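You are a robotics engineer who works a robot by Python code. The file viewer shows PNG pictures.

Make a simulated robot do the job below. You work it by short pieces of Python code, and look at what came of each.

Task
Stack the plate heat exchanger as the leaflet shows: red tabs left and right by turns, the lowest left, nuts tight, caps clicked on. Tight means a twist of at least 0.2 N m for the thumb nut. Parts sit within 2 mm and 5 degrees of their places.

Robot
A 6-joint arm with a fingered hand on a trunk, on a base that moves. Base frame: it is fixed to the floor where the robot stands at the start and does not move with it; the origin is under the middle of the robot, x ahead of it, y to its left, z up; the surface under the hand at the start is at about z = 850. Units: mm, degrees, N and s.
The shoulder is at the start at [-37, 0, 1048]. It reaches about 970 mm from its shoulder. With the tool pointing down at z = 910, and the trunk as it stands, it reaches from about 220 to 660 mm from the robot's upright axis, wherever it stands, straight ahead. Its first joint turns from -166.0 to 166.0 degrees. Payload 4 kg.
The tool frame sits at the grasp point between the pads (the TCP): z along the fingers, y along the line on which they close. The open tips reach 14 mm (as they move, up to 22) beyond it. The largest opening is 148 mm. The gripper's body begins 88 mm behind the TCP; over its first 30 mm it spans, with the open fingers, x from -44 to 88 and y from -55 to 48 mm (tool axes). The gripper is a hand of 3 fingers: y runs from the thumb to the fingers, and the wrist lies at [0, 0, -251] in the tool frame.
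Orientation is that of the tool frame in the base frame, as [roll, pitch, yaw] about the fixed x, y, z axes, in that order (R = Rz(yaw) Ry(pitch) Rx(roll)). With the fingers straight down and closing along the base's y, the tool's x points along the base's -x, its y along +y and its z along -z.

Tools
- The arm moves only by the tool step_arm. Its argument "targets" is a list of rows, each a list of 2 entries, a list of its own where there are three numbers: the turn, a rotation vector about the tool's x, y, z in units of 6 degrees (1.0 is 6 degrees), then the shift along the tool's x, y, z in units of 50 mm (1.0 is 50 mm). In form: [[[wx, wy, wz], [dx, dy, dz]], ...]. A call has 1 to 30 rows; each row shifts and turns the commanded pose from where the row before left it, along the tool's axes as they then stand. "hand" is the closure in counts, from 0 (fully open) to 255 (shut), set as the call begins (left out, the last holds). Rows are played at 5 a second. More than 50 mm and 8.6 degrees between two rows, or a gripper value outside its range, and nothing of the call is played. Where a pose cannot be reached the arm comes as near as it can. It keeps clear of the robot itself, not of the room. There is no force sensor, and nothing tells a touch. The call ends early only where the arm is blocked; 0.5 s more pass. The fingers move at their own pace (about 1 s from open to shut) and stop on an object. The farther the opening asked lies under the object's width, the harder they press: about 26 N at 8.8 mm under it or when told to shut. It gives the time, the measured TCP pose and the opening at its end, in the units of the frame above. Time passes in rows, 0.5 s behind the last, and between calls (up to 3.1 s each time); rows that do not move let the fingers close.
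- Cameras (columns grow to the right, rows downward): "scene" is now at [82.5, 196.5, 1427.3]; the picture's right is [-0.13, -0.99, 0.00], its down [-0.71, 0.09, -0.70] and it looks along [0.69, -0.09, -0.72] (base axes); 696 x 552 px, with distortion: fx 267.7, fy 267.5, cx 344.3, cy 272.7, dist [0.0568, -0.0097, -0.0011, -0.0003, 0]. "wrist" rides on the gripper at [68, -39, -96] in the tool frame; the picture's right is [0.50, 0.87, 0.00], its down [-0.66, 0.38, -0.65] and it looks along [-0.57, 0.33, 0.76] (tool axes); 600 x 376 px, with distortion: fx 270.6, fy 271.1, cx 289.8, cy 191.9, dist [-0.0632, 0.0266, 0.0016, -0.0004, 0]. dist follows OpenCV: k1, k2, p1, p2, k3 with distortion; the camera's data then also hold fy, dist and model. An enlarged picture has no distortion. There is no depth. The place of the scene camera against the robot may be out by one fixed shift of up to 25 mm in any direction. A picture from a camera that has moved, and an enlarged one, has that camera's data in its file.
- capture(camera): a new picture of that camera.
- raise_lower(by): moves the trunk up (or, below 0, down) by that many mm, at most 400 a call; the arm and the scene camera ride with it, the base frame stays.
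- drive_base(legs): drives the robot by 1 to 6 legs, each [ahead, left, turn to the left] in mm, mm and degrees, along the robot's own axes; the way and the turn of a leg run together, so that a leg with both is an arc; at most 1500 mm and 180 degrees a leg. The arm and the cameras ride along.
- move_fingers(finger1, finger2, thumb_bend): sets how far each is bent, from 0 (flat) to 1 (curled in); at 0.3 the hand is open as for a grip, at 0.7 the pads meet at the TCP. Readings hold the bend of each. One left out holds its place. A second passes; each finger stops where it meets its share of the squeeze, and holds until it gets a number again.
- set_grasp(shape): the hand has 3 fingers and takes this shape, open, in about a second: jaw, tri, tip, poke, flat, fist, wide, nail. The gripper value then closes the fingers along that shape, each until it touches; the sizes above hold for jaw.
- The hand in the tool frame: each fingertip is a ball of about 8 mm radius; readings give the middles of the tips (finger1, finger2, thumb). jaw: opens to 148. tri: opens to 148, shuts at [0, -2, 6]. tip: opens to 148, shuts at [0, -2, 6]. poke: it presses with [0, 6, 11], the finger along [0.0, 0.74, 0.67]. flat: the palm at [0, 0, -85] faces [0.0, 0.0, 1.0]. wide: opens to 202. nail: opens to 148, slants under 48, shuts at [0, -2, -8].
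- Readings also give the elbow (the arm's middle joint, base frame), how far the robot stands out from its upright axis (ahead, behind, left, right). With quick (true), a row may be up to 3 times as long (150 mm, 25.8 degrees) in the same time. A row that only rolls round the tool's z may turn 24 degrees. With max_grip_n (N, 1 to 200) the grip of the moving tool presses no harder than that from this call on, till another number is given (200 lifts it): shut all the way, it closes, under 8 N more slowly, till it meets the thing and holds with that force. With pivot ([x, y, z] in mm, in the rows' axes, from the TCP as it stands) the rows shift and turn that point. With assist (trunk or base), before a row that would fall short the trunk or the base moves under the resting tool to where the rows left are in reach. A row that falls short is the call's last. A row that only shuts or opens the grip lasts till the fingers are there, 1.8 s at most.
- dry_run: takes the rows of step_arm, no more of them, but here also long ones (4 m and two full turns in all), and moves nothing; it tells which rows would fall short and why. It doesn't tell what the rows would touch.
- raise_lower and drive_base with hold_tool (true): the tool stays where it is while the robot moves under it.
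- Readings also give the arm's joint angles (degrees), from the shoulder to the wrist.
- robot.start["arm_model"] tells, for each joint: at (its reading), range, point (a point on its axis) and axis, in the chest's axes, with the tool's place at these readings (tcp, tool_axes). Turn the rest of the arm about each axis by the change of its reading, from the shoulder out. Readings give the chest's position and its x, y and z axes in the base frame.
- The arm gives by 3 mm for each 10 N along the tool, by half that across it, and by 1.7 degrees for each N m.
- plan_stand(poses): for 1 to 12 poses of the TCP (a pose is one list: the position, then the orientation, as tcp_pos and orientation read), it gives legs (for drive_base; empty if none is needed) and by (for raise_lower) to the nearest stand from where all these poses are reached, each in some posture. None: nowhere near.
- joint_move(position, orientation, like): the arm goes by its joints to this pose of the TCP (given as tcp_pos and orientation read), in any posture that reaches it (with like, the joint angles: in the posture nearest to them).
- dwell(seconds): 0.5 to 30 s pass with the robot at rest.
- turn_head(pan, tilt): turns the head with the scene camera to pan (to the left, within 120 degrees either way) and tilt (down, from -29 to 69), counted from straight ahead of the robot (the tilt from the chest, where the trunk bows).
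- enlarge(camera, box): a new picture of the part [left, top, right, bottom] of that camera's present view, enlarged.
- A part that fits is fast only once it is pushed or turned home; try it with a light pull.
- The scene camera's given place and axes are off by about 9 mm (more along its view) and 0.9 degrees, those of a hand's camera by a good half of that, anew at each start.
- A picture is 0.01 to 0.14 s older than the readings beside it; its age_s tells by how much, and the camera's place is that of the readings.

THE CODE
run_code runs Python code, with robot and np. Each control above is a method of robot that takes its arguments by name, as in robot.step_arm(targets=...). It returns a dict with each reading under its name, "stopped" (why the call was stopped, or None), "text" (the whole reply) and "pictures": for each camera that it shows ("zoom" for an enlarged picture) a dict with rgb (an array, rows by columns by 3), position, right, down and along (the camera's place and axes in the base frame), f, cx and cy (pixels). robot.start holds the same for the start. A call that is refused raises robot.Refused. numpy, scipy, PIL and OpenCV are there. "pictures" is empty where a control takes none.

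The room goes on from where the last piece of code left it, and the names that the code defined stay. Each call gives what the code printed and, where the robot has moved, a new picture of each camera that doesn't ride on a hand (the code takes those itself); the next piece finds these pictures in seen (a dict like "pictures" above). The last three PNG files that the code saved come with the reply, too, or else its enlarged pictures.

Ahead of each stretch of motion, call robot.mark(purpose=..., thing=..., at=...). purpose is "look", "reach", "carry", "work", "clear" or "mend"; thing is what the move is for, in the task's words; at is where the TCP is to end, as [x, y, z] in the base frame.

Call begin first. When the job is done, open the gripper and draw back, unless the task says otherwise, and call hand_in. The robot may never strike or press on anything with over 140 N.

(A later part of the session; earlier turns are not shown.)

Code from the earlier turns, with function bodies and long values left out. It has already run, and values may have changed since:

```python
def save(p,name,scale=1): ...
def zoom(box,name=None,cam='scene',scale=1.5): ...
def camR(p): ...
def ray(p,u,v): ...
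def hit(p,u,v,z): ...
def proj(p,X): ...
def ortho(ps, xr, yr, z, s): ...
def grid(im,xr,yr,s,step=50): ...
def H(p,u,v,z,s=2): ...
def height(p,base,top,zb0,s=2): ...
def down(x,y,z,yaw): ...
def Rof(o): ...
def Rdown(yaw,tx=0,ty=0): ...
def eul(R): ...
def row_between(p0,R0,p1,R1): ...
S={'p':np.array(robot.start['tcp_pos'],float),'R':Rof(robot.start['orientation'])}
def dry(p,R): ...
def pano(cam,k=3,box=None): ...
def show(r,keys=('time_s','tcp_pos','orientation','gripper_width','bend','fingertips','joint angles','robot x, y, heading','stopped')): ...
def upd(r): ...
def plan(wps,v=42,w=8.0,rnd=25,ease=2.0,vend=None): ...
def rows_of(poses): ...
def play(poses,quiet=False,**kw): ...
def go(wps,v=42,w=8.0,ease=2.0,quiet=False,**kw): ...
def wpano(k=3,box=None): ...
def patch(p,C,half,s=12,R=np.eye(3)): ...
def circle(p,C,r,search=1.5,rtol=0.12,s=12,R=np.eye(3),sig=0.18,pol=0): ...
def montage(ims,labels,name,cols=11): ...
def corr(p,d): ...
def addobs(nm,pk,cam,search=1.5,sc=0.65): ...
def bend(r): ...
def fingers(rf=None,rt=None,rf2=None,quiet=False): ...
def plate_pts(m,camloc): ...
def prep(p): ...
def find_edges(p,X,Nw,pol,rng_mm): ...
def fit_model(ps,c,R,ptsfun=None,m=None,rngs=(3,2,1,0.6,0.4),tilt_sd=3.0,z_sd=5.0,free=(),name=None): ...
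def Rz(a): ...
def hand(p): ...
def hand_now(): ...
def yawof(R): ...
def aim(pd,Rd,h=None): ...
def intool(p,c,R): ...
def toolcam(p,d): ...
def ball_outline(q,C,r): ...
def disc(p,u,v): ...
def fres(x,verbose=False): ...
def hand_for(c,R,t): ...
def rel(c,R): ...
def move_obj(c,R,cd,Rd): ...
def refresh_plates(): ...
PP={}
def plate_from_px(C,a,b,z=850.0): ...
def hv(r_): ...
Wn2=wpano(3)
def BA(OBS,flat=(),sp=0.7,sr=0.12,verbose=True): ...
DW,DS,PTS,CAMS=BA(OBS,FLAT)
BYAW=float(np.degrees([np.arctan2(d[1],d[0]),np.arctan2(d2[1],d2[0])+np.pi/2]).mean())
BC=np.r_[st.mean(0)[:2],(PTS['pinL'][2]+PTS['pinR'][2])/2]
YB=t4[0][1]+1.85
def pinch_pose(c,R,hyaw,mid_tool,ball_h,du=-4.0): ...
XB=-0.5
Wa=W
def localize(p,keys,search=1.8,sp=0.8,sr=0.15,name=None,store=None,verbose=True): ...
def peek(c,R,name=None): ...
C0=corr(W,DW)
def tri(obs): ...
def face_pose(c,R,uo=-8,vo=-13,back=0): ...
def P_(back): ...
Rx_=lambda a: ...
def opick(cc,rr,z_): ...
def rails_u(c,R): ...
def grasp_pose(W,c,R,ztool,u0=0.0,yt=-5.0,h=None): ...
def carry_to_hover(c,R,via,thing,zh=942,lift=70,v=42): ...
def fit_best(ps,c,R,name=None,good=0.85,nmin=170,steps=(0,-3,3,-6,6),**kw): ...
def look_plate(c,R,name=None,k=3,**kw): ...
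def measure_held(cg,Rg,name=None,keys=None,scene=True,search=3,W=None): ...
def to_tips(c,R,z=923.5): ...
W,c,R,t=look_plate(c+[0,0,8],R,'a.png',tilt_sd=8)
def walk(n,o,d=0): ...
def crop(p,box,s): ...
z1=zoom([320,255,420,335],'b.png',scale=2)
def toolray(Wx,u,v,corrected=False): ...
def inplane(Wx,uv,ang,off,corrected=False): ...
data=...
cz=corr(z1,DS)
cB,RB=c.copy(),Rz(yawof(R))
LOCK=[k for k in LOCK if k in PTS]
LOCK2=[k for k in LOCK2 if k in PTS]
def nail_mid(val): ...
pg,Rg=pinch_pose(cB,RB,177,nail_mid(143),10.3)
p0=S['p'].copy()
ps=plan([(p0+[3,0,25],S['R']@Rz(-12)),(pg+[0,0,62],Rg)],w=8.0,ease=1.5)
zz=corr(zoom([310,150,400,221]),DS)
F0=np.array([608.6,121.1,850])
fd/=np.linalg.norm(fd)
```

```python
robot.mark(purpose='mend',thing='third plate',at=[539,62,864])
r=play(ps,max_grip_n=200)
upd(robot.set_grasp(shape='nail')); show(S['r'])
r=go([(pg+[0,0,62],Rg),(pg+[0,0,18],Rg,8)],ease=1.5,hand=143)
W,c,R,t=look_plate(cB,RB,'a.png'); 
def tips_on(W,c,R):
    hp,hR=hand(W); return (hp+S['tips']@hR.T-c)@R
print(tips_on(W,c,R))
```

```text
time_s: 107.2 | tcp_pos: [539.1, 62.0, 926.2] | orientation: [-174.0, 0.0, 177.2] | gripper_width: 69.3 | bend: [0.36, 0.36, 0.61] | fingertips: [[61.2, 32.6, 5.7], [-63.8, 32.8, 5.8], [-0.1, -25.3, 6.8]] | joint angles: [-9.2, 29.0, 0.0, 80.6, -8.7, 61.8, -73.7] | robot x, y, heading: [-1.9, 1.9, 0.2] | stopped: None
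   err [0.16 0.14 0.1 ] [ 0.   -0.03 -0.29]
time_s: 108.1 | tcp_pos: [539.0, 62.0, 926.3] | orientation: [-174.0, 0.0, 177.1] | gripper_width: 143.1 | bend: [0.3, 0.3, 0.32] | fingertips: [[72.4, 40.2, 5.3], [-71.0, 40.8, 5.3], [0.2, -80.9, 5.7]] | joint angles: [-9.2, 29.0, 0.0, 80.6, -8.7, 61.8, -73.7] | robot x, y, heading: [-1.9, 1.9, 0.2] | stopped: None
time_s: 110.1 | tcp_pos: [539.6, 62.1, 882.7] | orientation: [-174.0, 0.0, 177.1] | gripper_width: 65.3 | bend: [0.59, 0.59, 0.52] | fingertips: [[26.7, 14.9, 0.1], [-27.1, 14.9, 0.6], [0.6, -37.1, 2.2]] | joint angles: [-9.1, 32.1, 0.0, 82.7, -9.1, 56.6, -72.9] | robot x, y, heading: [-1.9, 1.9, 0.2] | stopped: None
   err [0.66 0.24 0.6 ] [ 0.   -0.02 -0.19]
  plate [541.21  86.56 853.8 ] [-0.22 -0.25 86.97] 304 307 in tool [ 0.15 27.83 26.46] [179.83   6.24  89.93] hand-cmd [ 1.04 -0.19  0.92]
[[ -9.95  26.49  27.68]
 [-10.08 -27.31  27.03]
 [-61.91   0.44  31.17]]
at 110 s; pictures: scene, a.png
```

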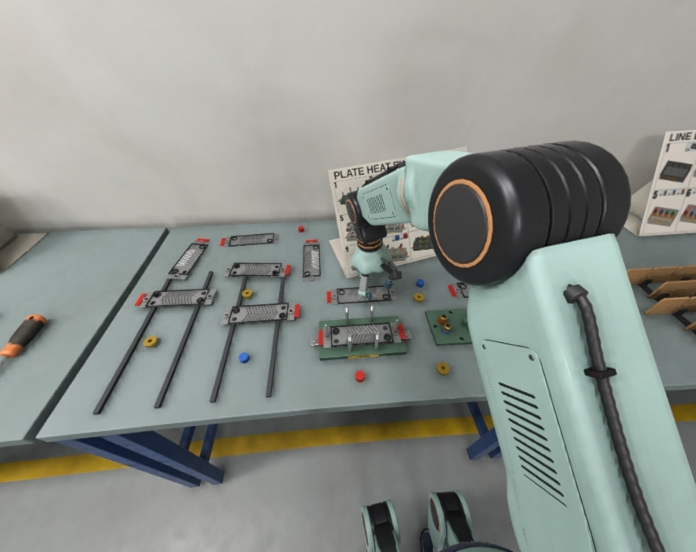

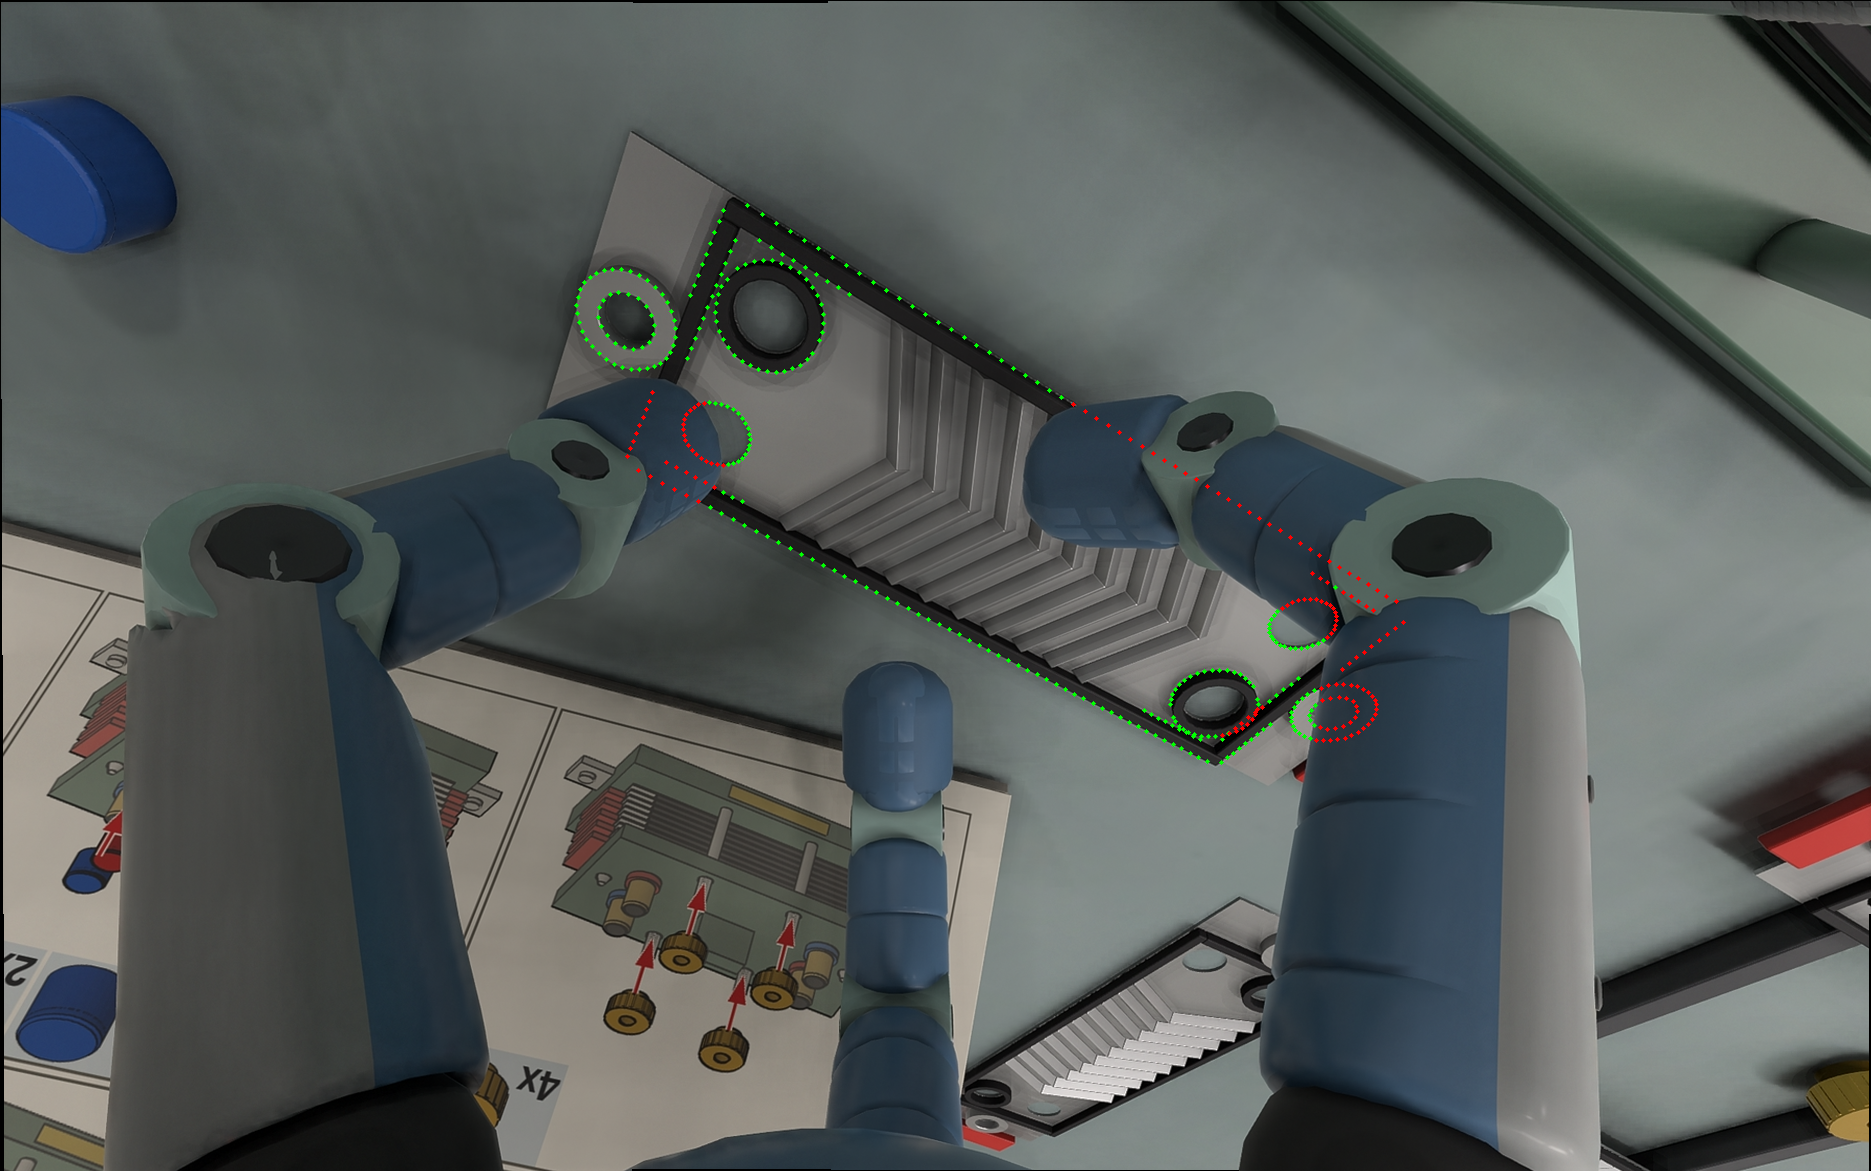

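```python
print(inplane(W,(580,459),-90,8),inplane(W,(278,542),-90,9.5),inplane(W,(1204,431),30,8),inplane(W,(1441,544),30,9.5))
r=upd(robot.dwell(seconds=0.5)); show(r); print(r['text'])
W=wpano(3); save(W,'a.png',0.6)
```

```text
[ 46.2 -16.7] [ 62.7 -46.1] [ 48.8 -13.1] [ 60.4 -45.4]
time_s: 110.6 | tcp_pos: [539.7, 62.2, 882.9] | orientation: [-174.0, 0.0, 177.1] | gripper_width: 64.2 | bend: [0.53, 0.53, 0.47] | fingertips: [[34.8, 19.6, 2.0], [-34.9, 19.7, 2.7], [-0.1, -40.1, 1.6]] | joint angles: [-9.1, 32.1, 0.0, 82.7, -9.1, 56.6, -72.9] | robot x, y, heading: [-1.9, 1.9, 0.2] | stopped: None
time_s: 110.6
tcp_pos: [539.7, 62.2, 882.9]
orientation: [-174.0, 0.0, 177.1]
gripper_width: 64.2
shape: nail
bend: [0.53, 0.53, 0.47]
fingertips: [[34.8, 19.6, 2.0], [-34.9, 19.7, 2.7], [-0.1, -40.1, 1.6]]
joint angles: [-9.1, 32.1, 0.0, 82.7, -9.1, 56.6, -72.9]
elbow: [241.0, 34.0, 1299.3]
trunk travel left (down, up): [-200.0, 117.0]
robot x, y, heading: [-1.9, 1.9, 0.2]
stands out: [614.0, 309.0, 344.0, 260.0]
chest position: [-67.0, -0.5, 1053.1]
chest axes: [[0.9838, 0.0, -0.1791], [0.0, 1.0, 0.0], [0.1791, 0.0, 0.9838]]
head pan, tilt: [-7.3, 45.7]
at 111 s; pictures: scene, a.png
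```

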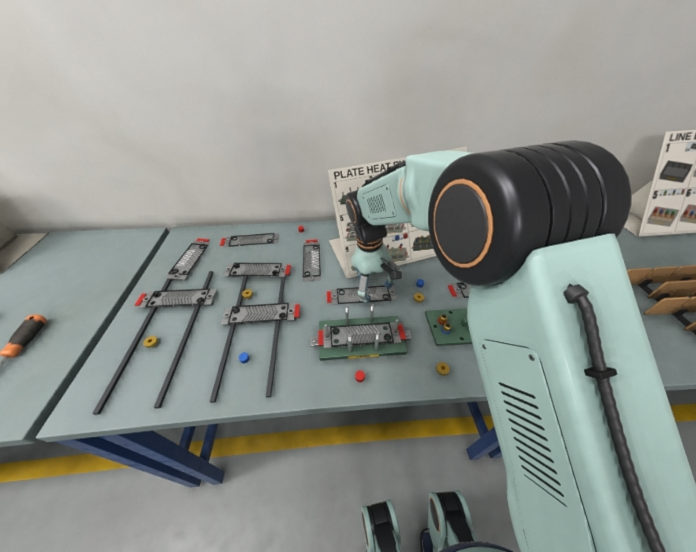

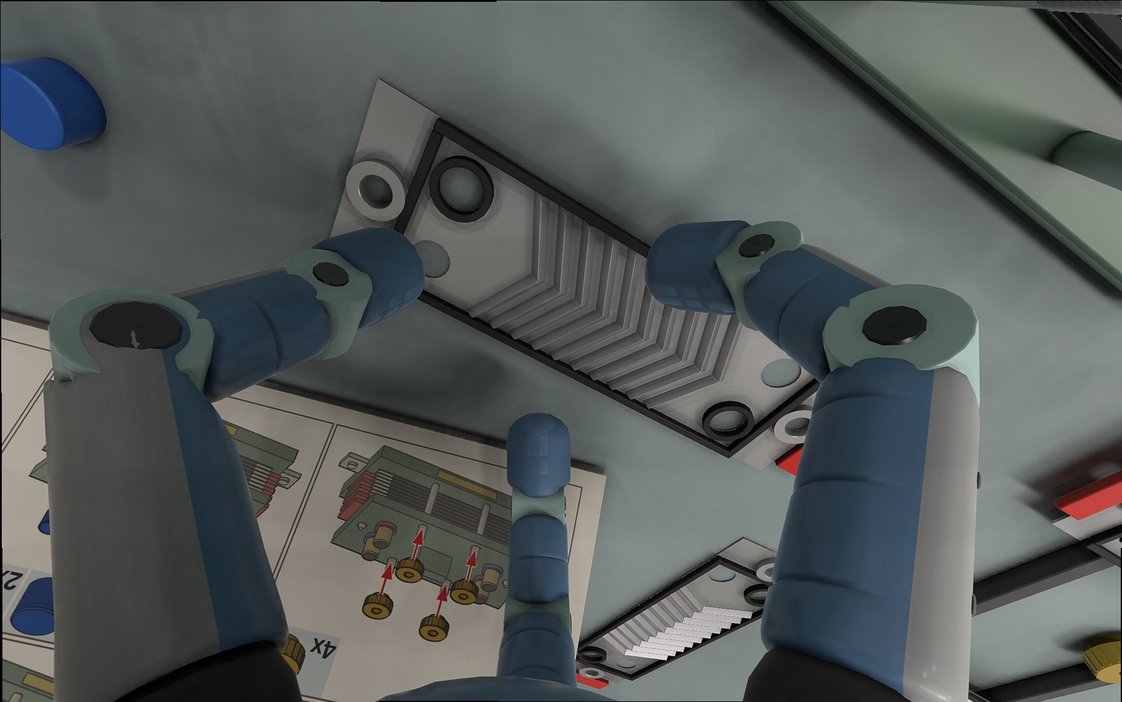

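```python
print(inplane(W,(550,456),-90,8),inplane(W,(226,541),-90,9.5),inplane(W,(1262,408),30,8),inplane(W,(1491,543),30,9.5))
W,c,R,t=look_plate(cB,RB); print(tips_on(W,c,R))
mid=np.array([XB,20.0+YB,2.2])
pd,Rd=pinch_pose(c,R,177,mid,10.3-4.0,du=-1.0); pg,Rg=aim(pd,Rd,hand(W)); print(pg-S['p'])
r=go([(pg+[0,0,8],Rg,12),(pg,Rg,4)],ease=1.2)
W,c,R,t=look_plate(c,R,'a.png'); print(tips_on(W,c,R))
```

```text
[ 49.1 -18.4] [ 65.6 -47.9] [ 55.5 -13.8] [ 63.3 -47.2]
  plate [541.21  86.49 853.76] [-0.24 -0.26 86.96] 349 351 in tool [ 0.19 27.76 26.74] [179.84   6.24  89.93] hand-cmd [ 1.08 -0.17  1.15]
[[ -5.39  34.55  25.57]
 [ -5.45 -35.15  24.68]
 [-64.73  -0.3   32.37]]
[ -0.41   3.87 -22.32]
time_s: 111.7 | tcp_pos: [538.2, 67.2, 862.5] | orientation: [-174.0, 0.1, 177.0] | gripper_width: 63.7 | bend: [0.54, 0.53, 0.47] | fingertips: [[34.8, 19.6, 2.0], [-34.9, 19.7, 2.7], [0.3, -40.7, 1.9]] | joint angles: [-9.4, 33.8, 0.0, 83.3, -9.3, 54.3, -72.2] | robot x, y, heading: [-1.9, 1.9, 0.2] | stopped: None
   err [-0.32  1.47  2.72] [-0.02 -0.19 -0.01]
  plate [542.31  86.23 853.96] [-0.21 -0.18 87.  ] 310 314 in tool [-0.66 21.55  7.71] [179.89   6.05  89.95] hand-cmd [ 2.01 -0.08  4.05]
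[[ -1.3   35.45   5.95]
 [ -1.34 -34.24   5.11]
 [-61.29   0.99  12.33]]
at 112 s; pictures: scene, a.png
```

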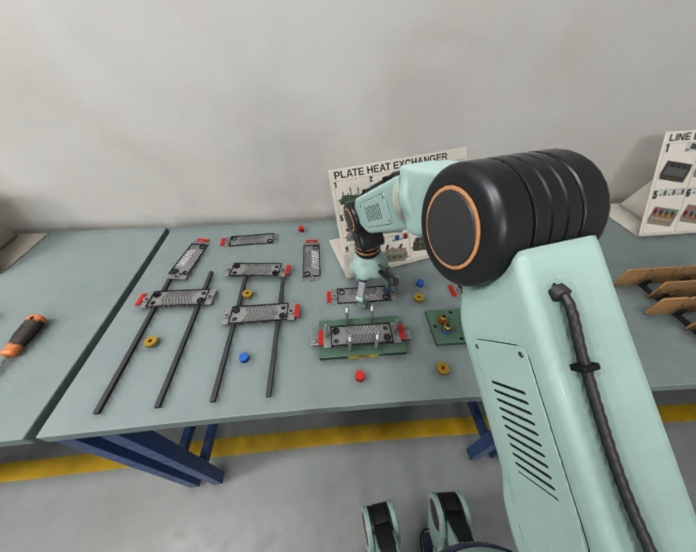

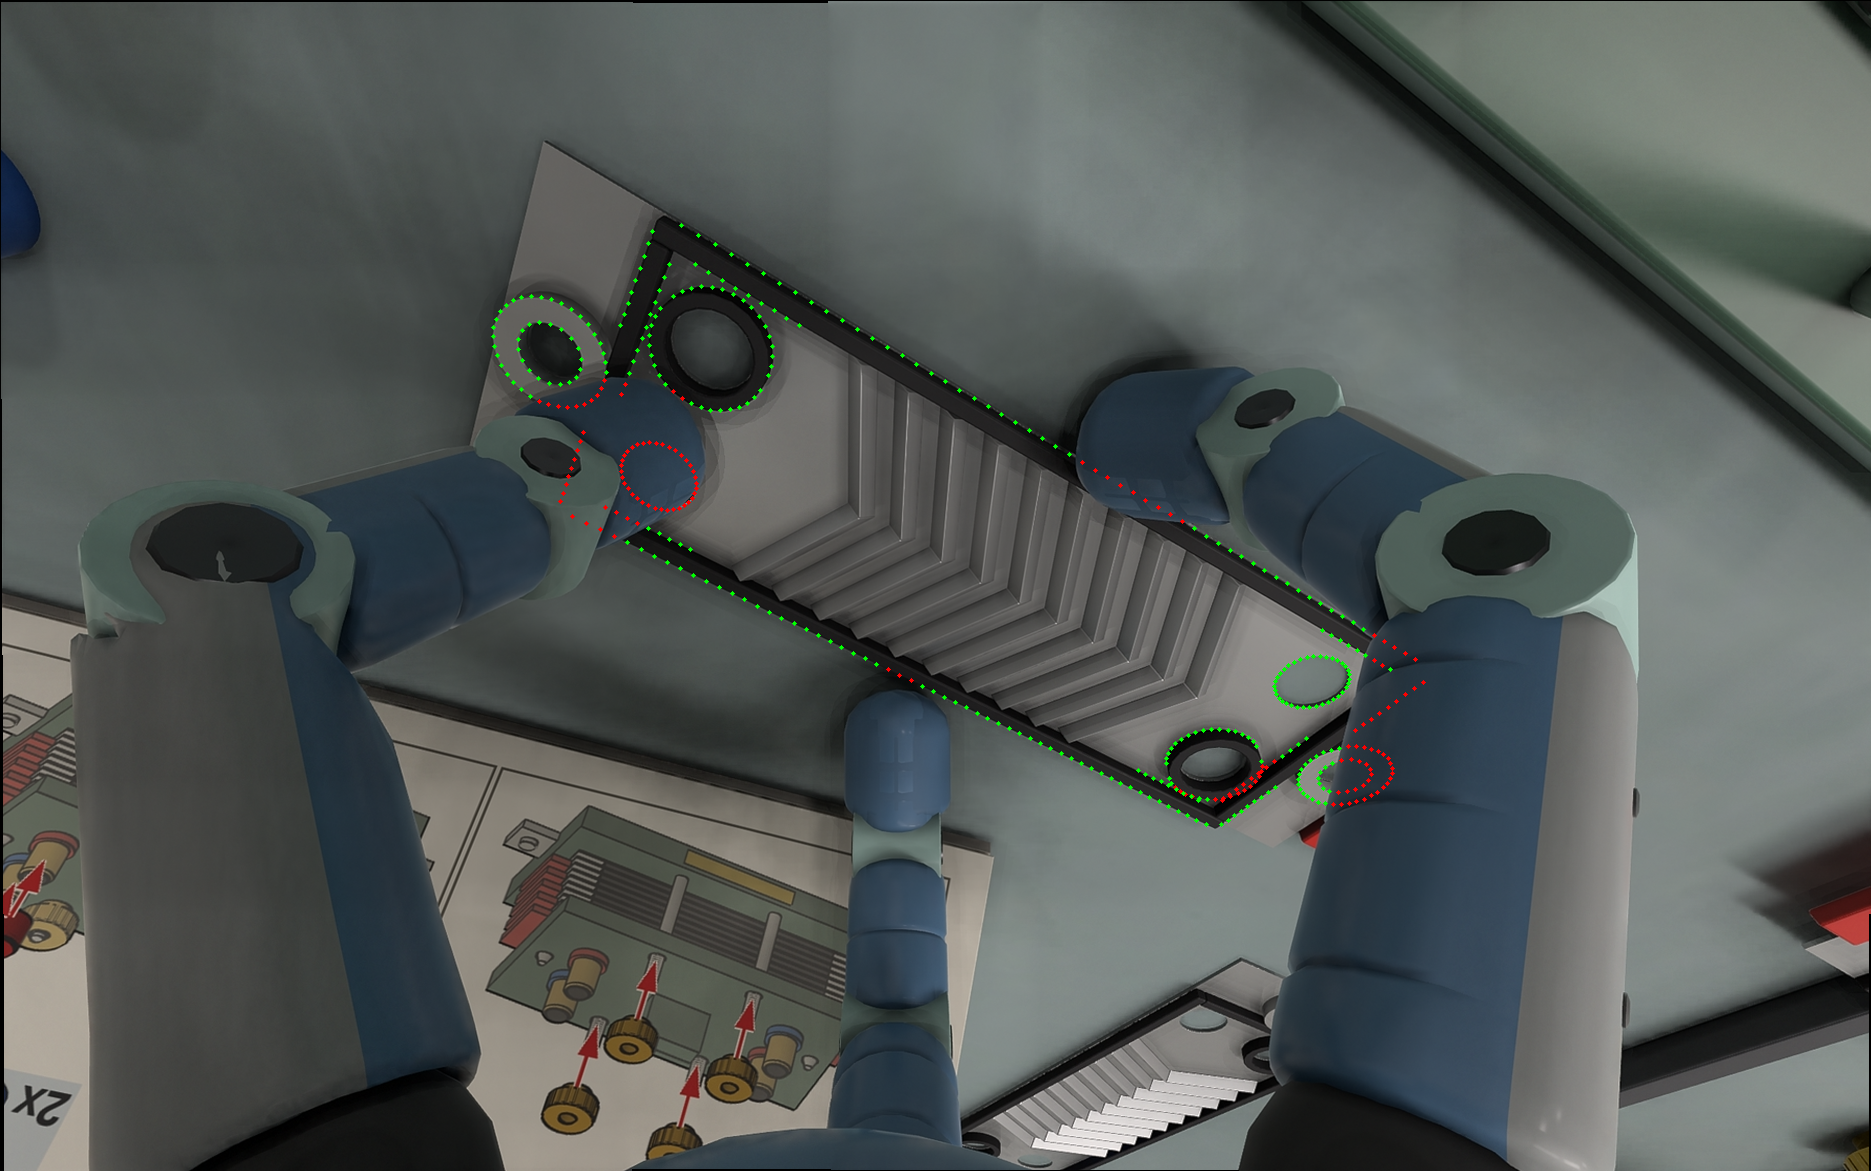

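```python
p0=S['p'].copy(); R0=S['R']
r=play([(p0+[0,0,-z_],R0) for z_ in(1,2,3,3,3,3)],hand=170,max_grip_n=12)
W,c,R,t=look_plate(c,R,'a.png'); print(tips_on(W,c,R),np.linalg.norm(S['tips'][:,:2],axis=1))
```

```text
time_s: 113.4 | tcp_pos: [539.1, 67.3, 856.4] | orientation: [-173.8, 0.0, 177.0] | gripper_width: 55.0 | bend: [0.58, 0.58, 0.51] | fingertips: [[32.3, 15.6, -4.1], [-32.0, 14.2, -5.2], [0.1, -30.0, -3.3]] | joint angles: [-9.5, 34.3, 0.0, 83.4, -9.7, 53.9, -71.7] | robot x, y, heading: [-1.9, 1.9, 0.2] | stopped: None
   err [ 0.58  1.57 -0.38] [ 0.18 -0.09 -0.02]
  plate [540.43  84.65 854.03] [-0.49 -0.12 86.59] 319 332 in tool [-0.49 17.48  2.16] [179.56   6.3   90.4 ] hand-cmd [0.51 1.82 1.29]
[[ -1.4   32.73   6.71]
 [ -2.23 -31.59   7.41]
 [-46.59   0.18  10.64]] [35.87 35.01 30.  ]
at 113 s; pictures: scene, a.png
```

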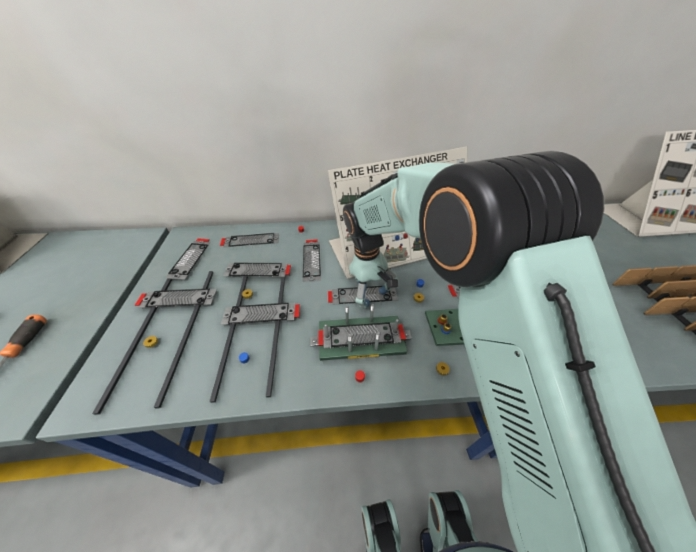

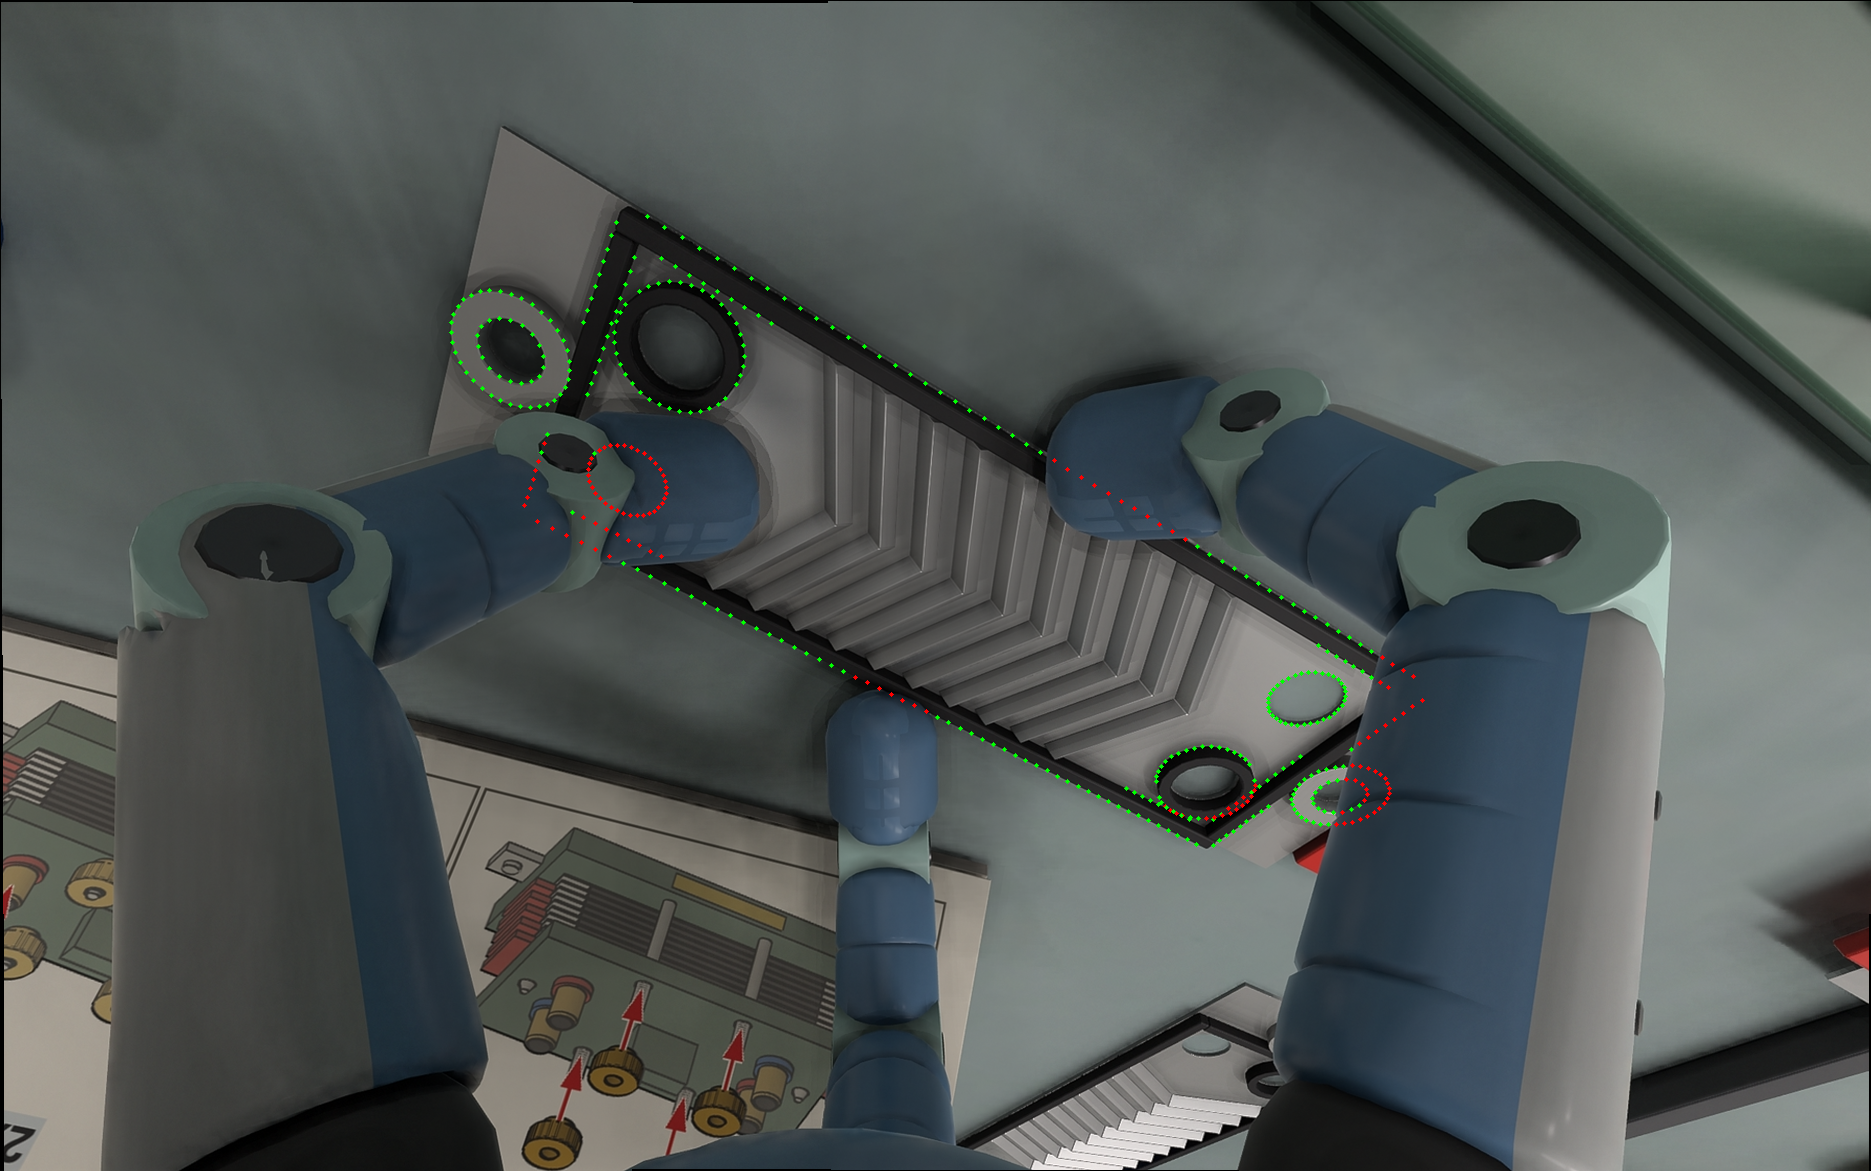

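```python
robot.mark(purpose='carry',thing='third plate',at=[407,98,880])
p0=S['p'].copy()
r=go([(p0+[0,0,15],S['R'],6)],ease=1.0)
W,c,R,t=look_plate(c+[0,0,15],R,'a.png',tilt_sd=8); print(tips_on(W,c,R),np.linalg.norm(S['tips'][:,:2],axis=1))
```

```text
time_s: 114.7 | tcp_pos: [539.8, 66.5, 872.2] | orientation: [-174.0, 0.1, 177.0] | gripper_width: 54.4 | bend: [0.57, 0.58, 0.5] | fingertips: [[31.9, 16.3, -2.8], [-30.7, 15.7, -4.7], [-0.1, -34.9, -1.4]] | joint angles: [-9.5, 33.0, 0.0, 83.1, -9.4, 55.3, -72.1] | robot x, y, heading: [-1.9, 1.9, 0.2] | stopped: None
   err [1.28 0.77 0.42] [-0.02 -0.19 -0.01]
  plate [539.44  82.72 866.29] [-1.11 -0.82 86.96] 307 317 in tool [-0.06 17.93  2.39] [178.91   6.99  90.01] hand-cmd [-0.06 -0.56 -1.19]
[[ -1.    31.85   5.95]
 [ -1.35 -30.77   6.72]
 [-51.98  -0.25  10.18]] [35.82 34.48 34.9 ]
at 115 s; pictures: scene, a.png
```

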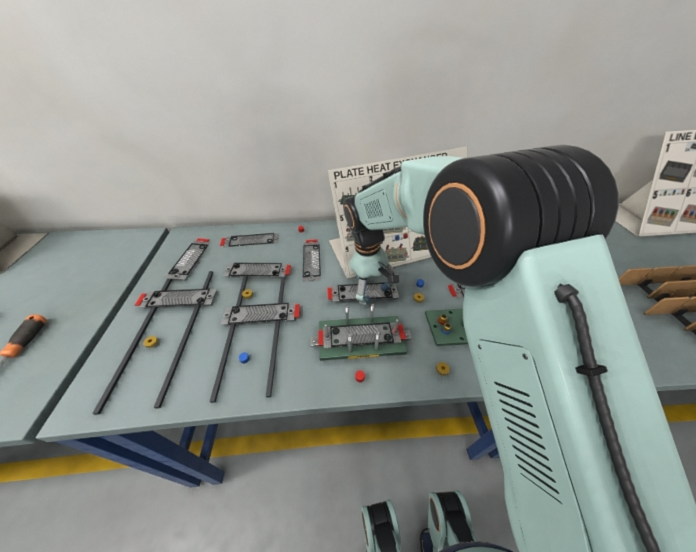

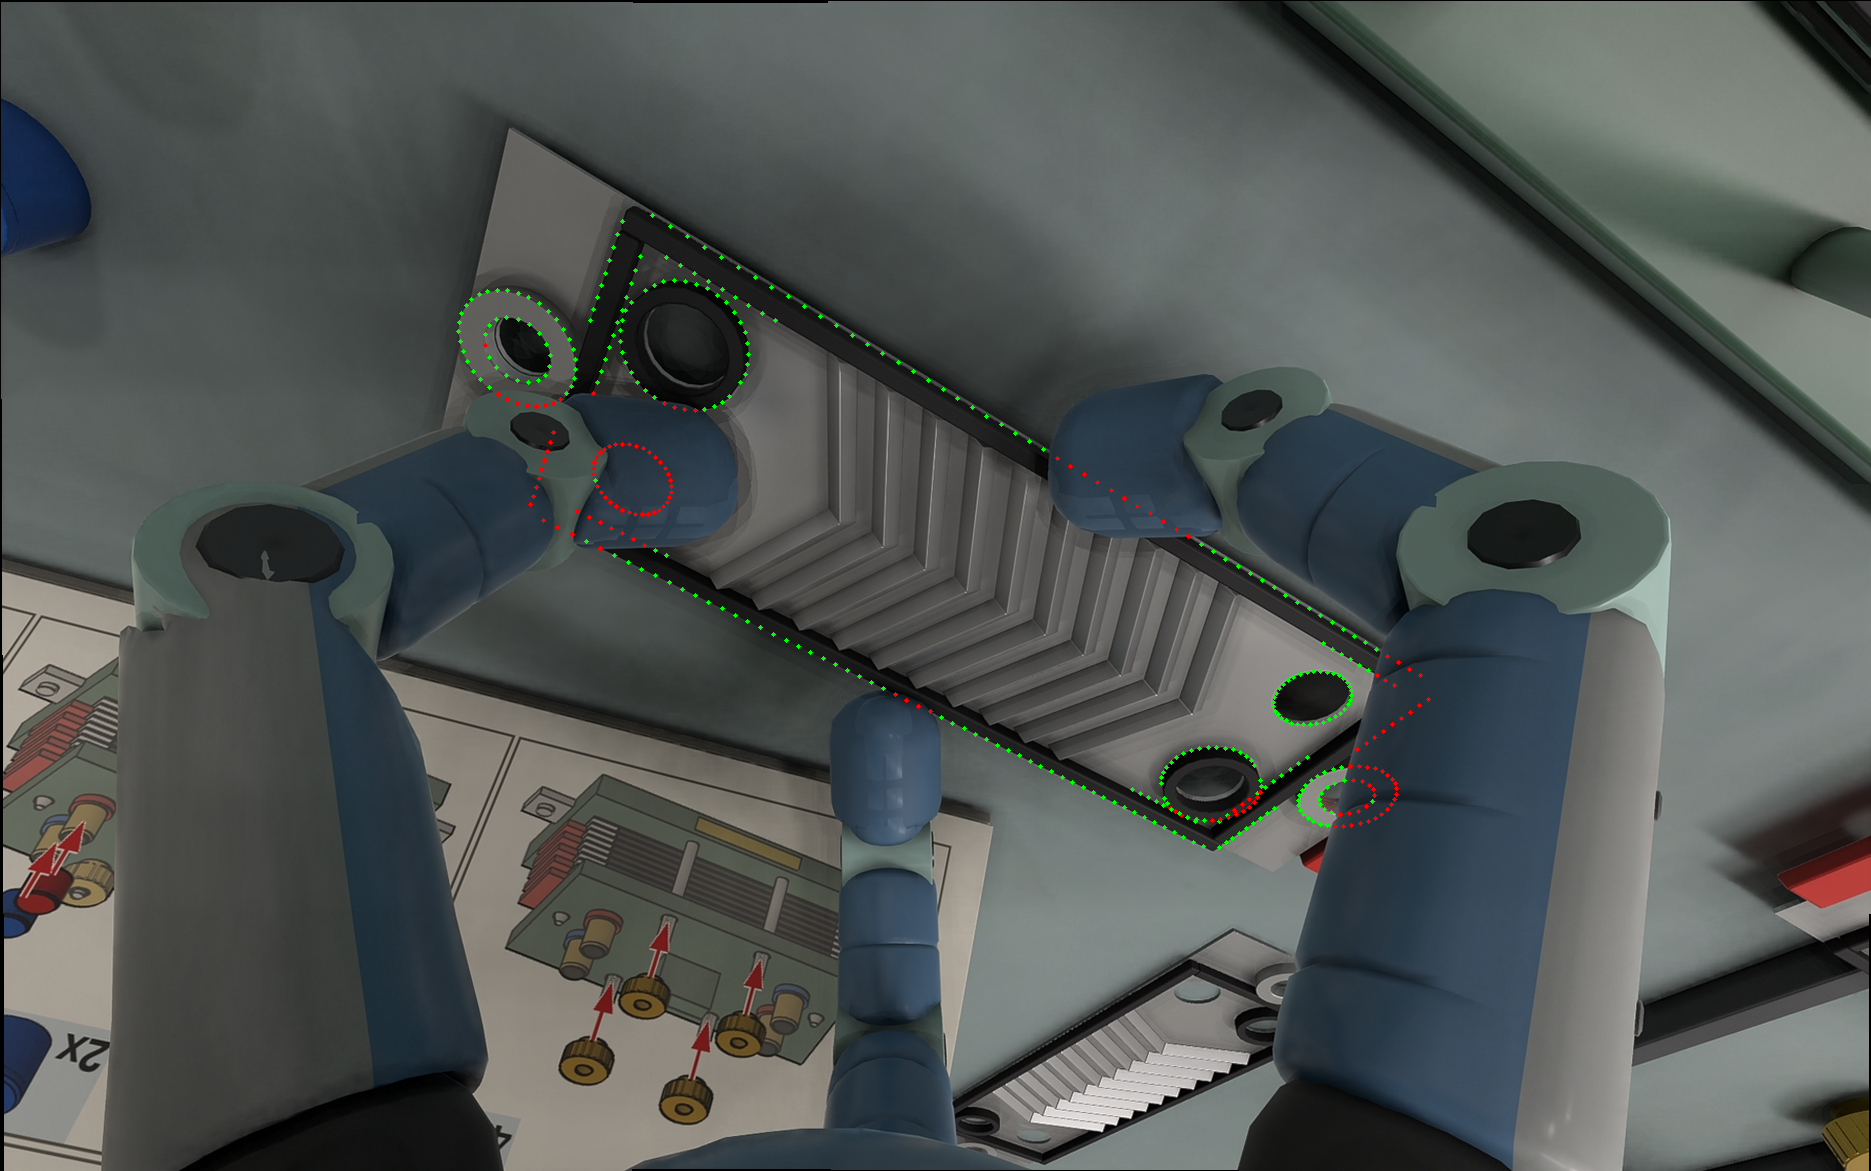

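```python
S['t']=t
def carry_to_hover(c,R,via,thing,zh=942,ztop=957,v=42,yaw=None):
    robot.mark(purpose='carry',thing=thing,at=[407,105,885])
    y=BYAW+180*round(((yawof(R) if yaw is None else yaw)-BYAW)/180)
    pc,Rc=move_obj(c,R,np.r_[BC[:2],zh],Rz(y)); p0=S['p'].copy(); R0=S['R']
    d=pc[:2]-(np.array(via[-1][:2]) if via else p0[:2]); d/=np.linalg.norm(d)
    wps=([(p0+[0,0,12],R0,8)] if c[2]<864 else [])+[(p0+[0,0,ztop-c[2]],R0,30)]+[(q,Rc) for q in via]+[(np.r_[pc[:2]-25*d,pc[2]+14],Rc),(pc,Rc,20)]
    ps=plan(wps,v=v); dd=robot.dry_run(targets=rows_of(ps)[:30])['text']; assert 'every row' in dd,dd
    return play(ps)
def held_guess():
    h=hand_now(); t=S['t']; return h[0]+h[1]@t[0],h[1]@t[1]
r=carry_to_hover(c,R,[],'third plate',v=34)
c,R=measure_held(*held_guess(),name='a.png',keys=LOCK2); print(S['ok'])
```

```text
time_s: 117.2 | tcp_pos: [408.5, 100.2, 947.6] | orientation: [-173.0, -1.0, 176.9] | gripper_width: 53.0 | bend: [0.57, 0.59, 0.43] | fingertips: [[32.4, 15.6, -3.6], [-30.2, 13.5, -4.4], [-0.1, -33.3, -2.3]] | joint angles: [-17.3, 12.0, 0.0, 106.4, -11.2, 55.7, -63.3] | robot x, y, heading: [-1.9, 1.9, 0.2] | stopped: None
   err [ 1.83  0.69 -0.13] [ 0.16 -0.22 -0.12]
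  loc [-1.82  0.71  0.91  0.09  0.03  0.01] {'stNR': 1.1, 'stFR': 1.9, 'stFL': 19.2, 'capR1': 0.6, 'nut1': 0.4, 'e3N': 0.3, 'capB2': 0.5}
  wrist: along -2.39 across -1.66 over pins 26.15 angles [-0.51  0.41 -0.13] 315 336 in tool [ 0.15 15.46  2.5 ] [178.38   6.64  90.38]
  scene: along -2.55 across -1.75 over pins 26.16 angles [-0.5   0.43 -0.22] 365 372
True
at 117 s; pictures: scene, a.png
```

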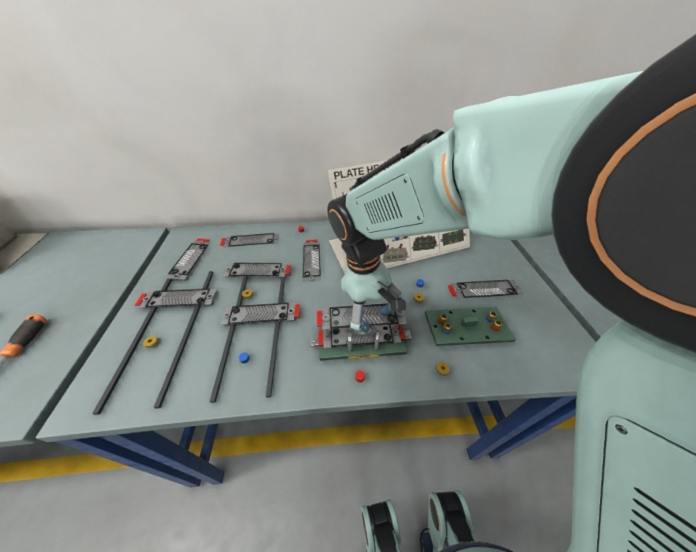

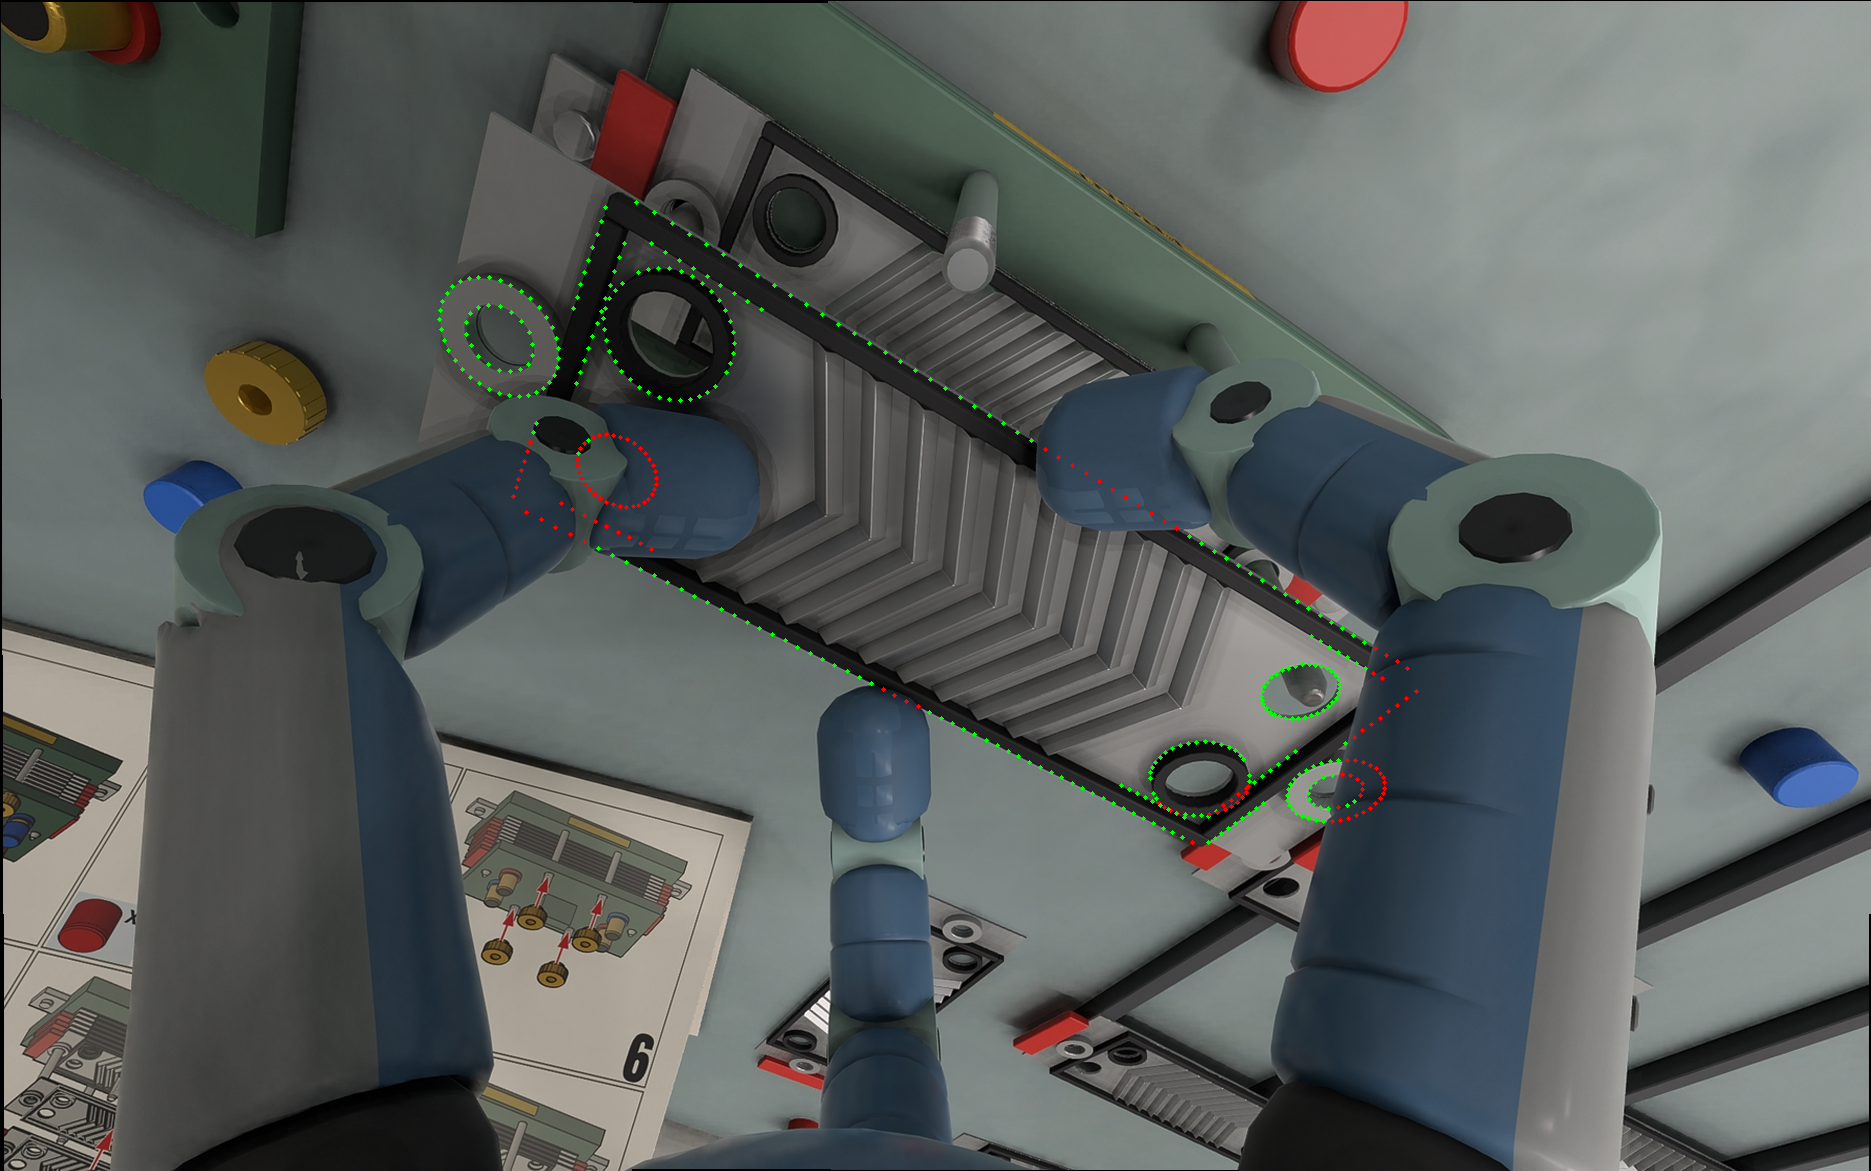

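```python
r=to_tips(c,R)
c,R=measure_held(*held_guess(),name='a.png',keys=LOCK2); print(S['ok'])
```

```text
time_s: 118.7 | tcp_pos: [405.9, 102.8, 928.6] | orientation: [-173.5, -1.8, 177.0] | gripper_width: 53.4 | bend: [0.57, 0.58, 0.44] | fingertips: [[31.7, 16.2, -3.5], [-30.9, 15.6, -4.5], [0.3, -33.4, -1.1]] | joint angles: [-17.2, 13.8, 0.0, 107.3, -10.7, 53.3, -63.3] | robot x, y, heading: [-1.9, 1.9, 0.2] | stopped: None
   err [0.68 0.84 0.86] [ 0.07  0.08 -0.12]
  loc [-1.29 -0.4  -0.7   0.18  0.03  0.03] {'stNR': 0.2, 'stFR': 0.2, 'stFL': 0.1, 'capR1': 0.2, 'nut1': 0.3, 'e3N': 0.4, 'capB2': 0.3}
  wrist: along 1.54 across 0.12 over pins 6.92 angles [-0.25 -0.16 -0.6 ] 305 324 in tool [ 0.16 16.9   2.63] [178.06   6.7   90.84]
  scene: along 1.54 across 0.18 over pins 6.92 angles [-0.24 -0.14 -0.45] 356 366
True
at 119 s; pictures: scene, a.png
```

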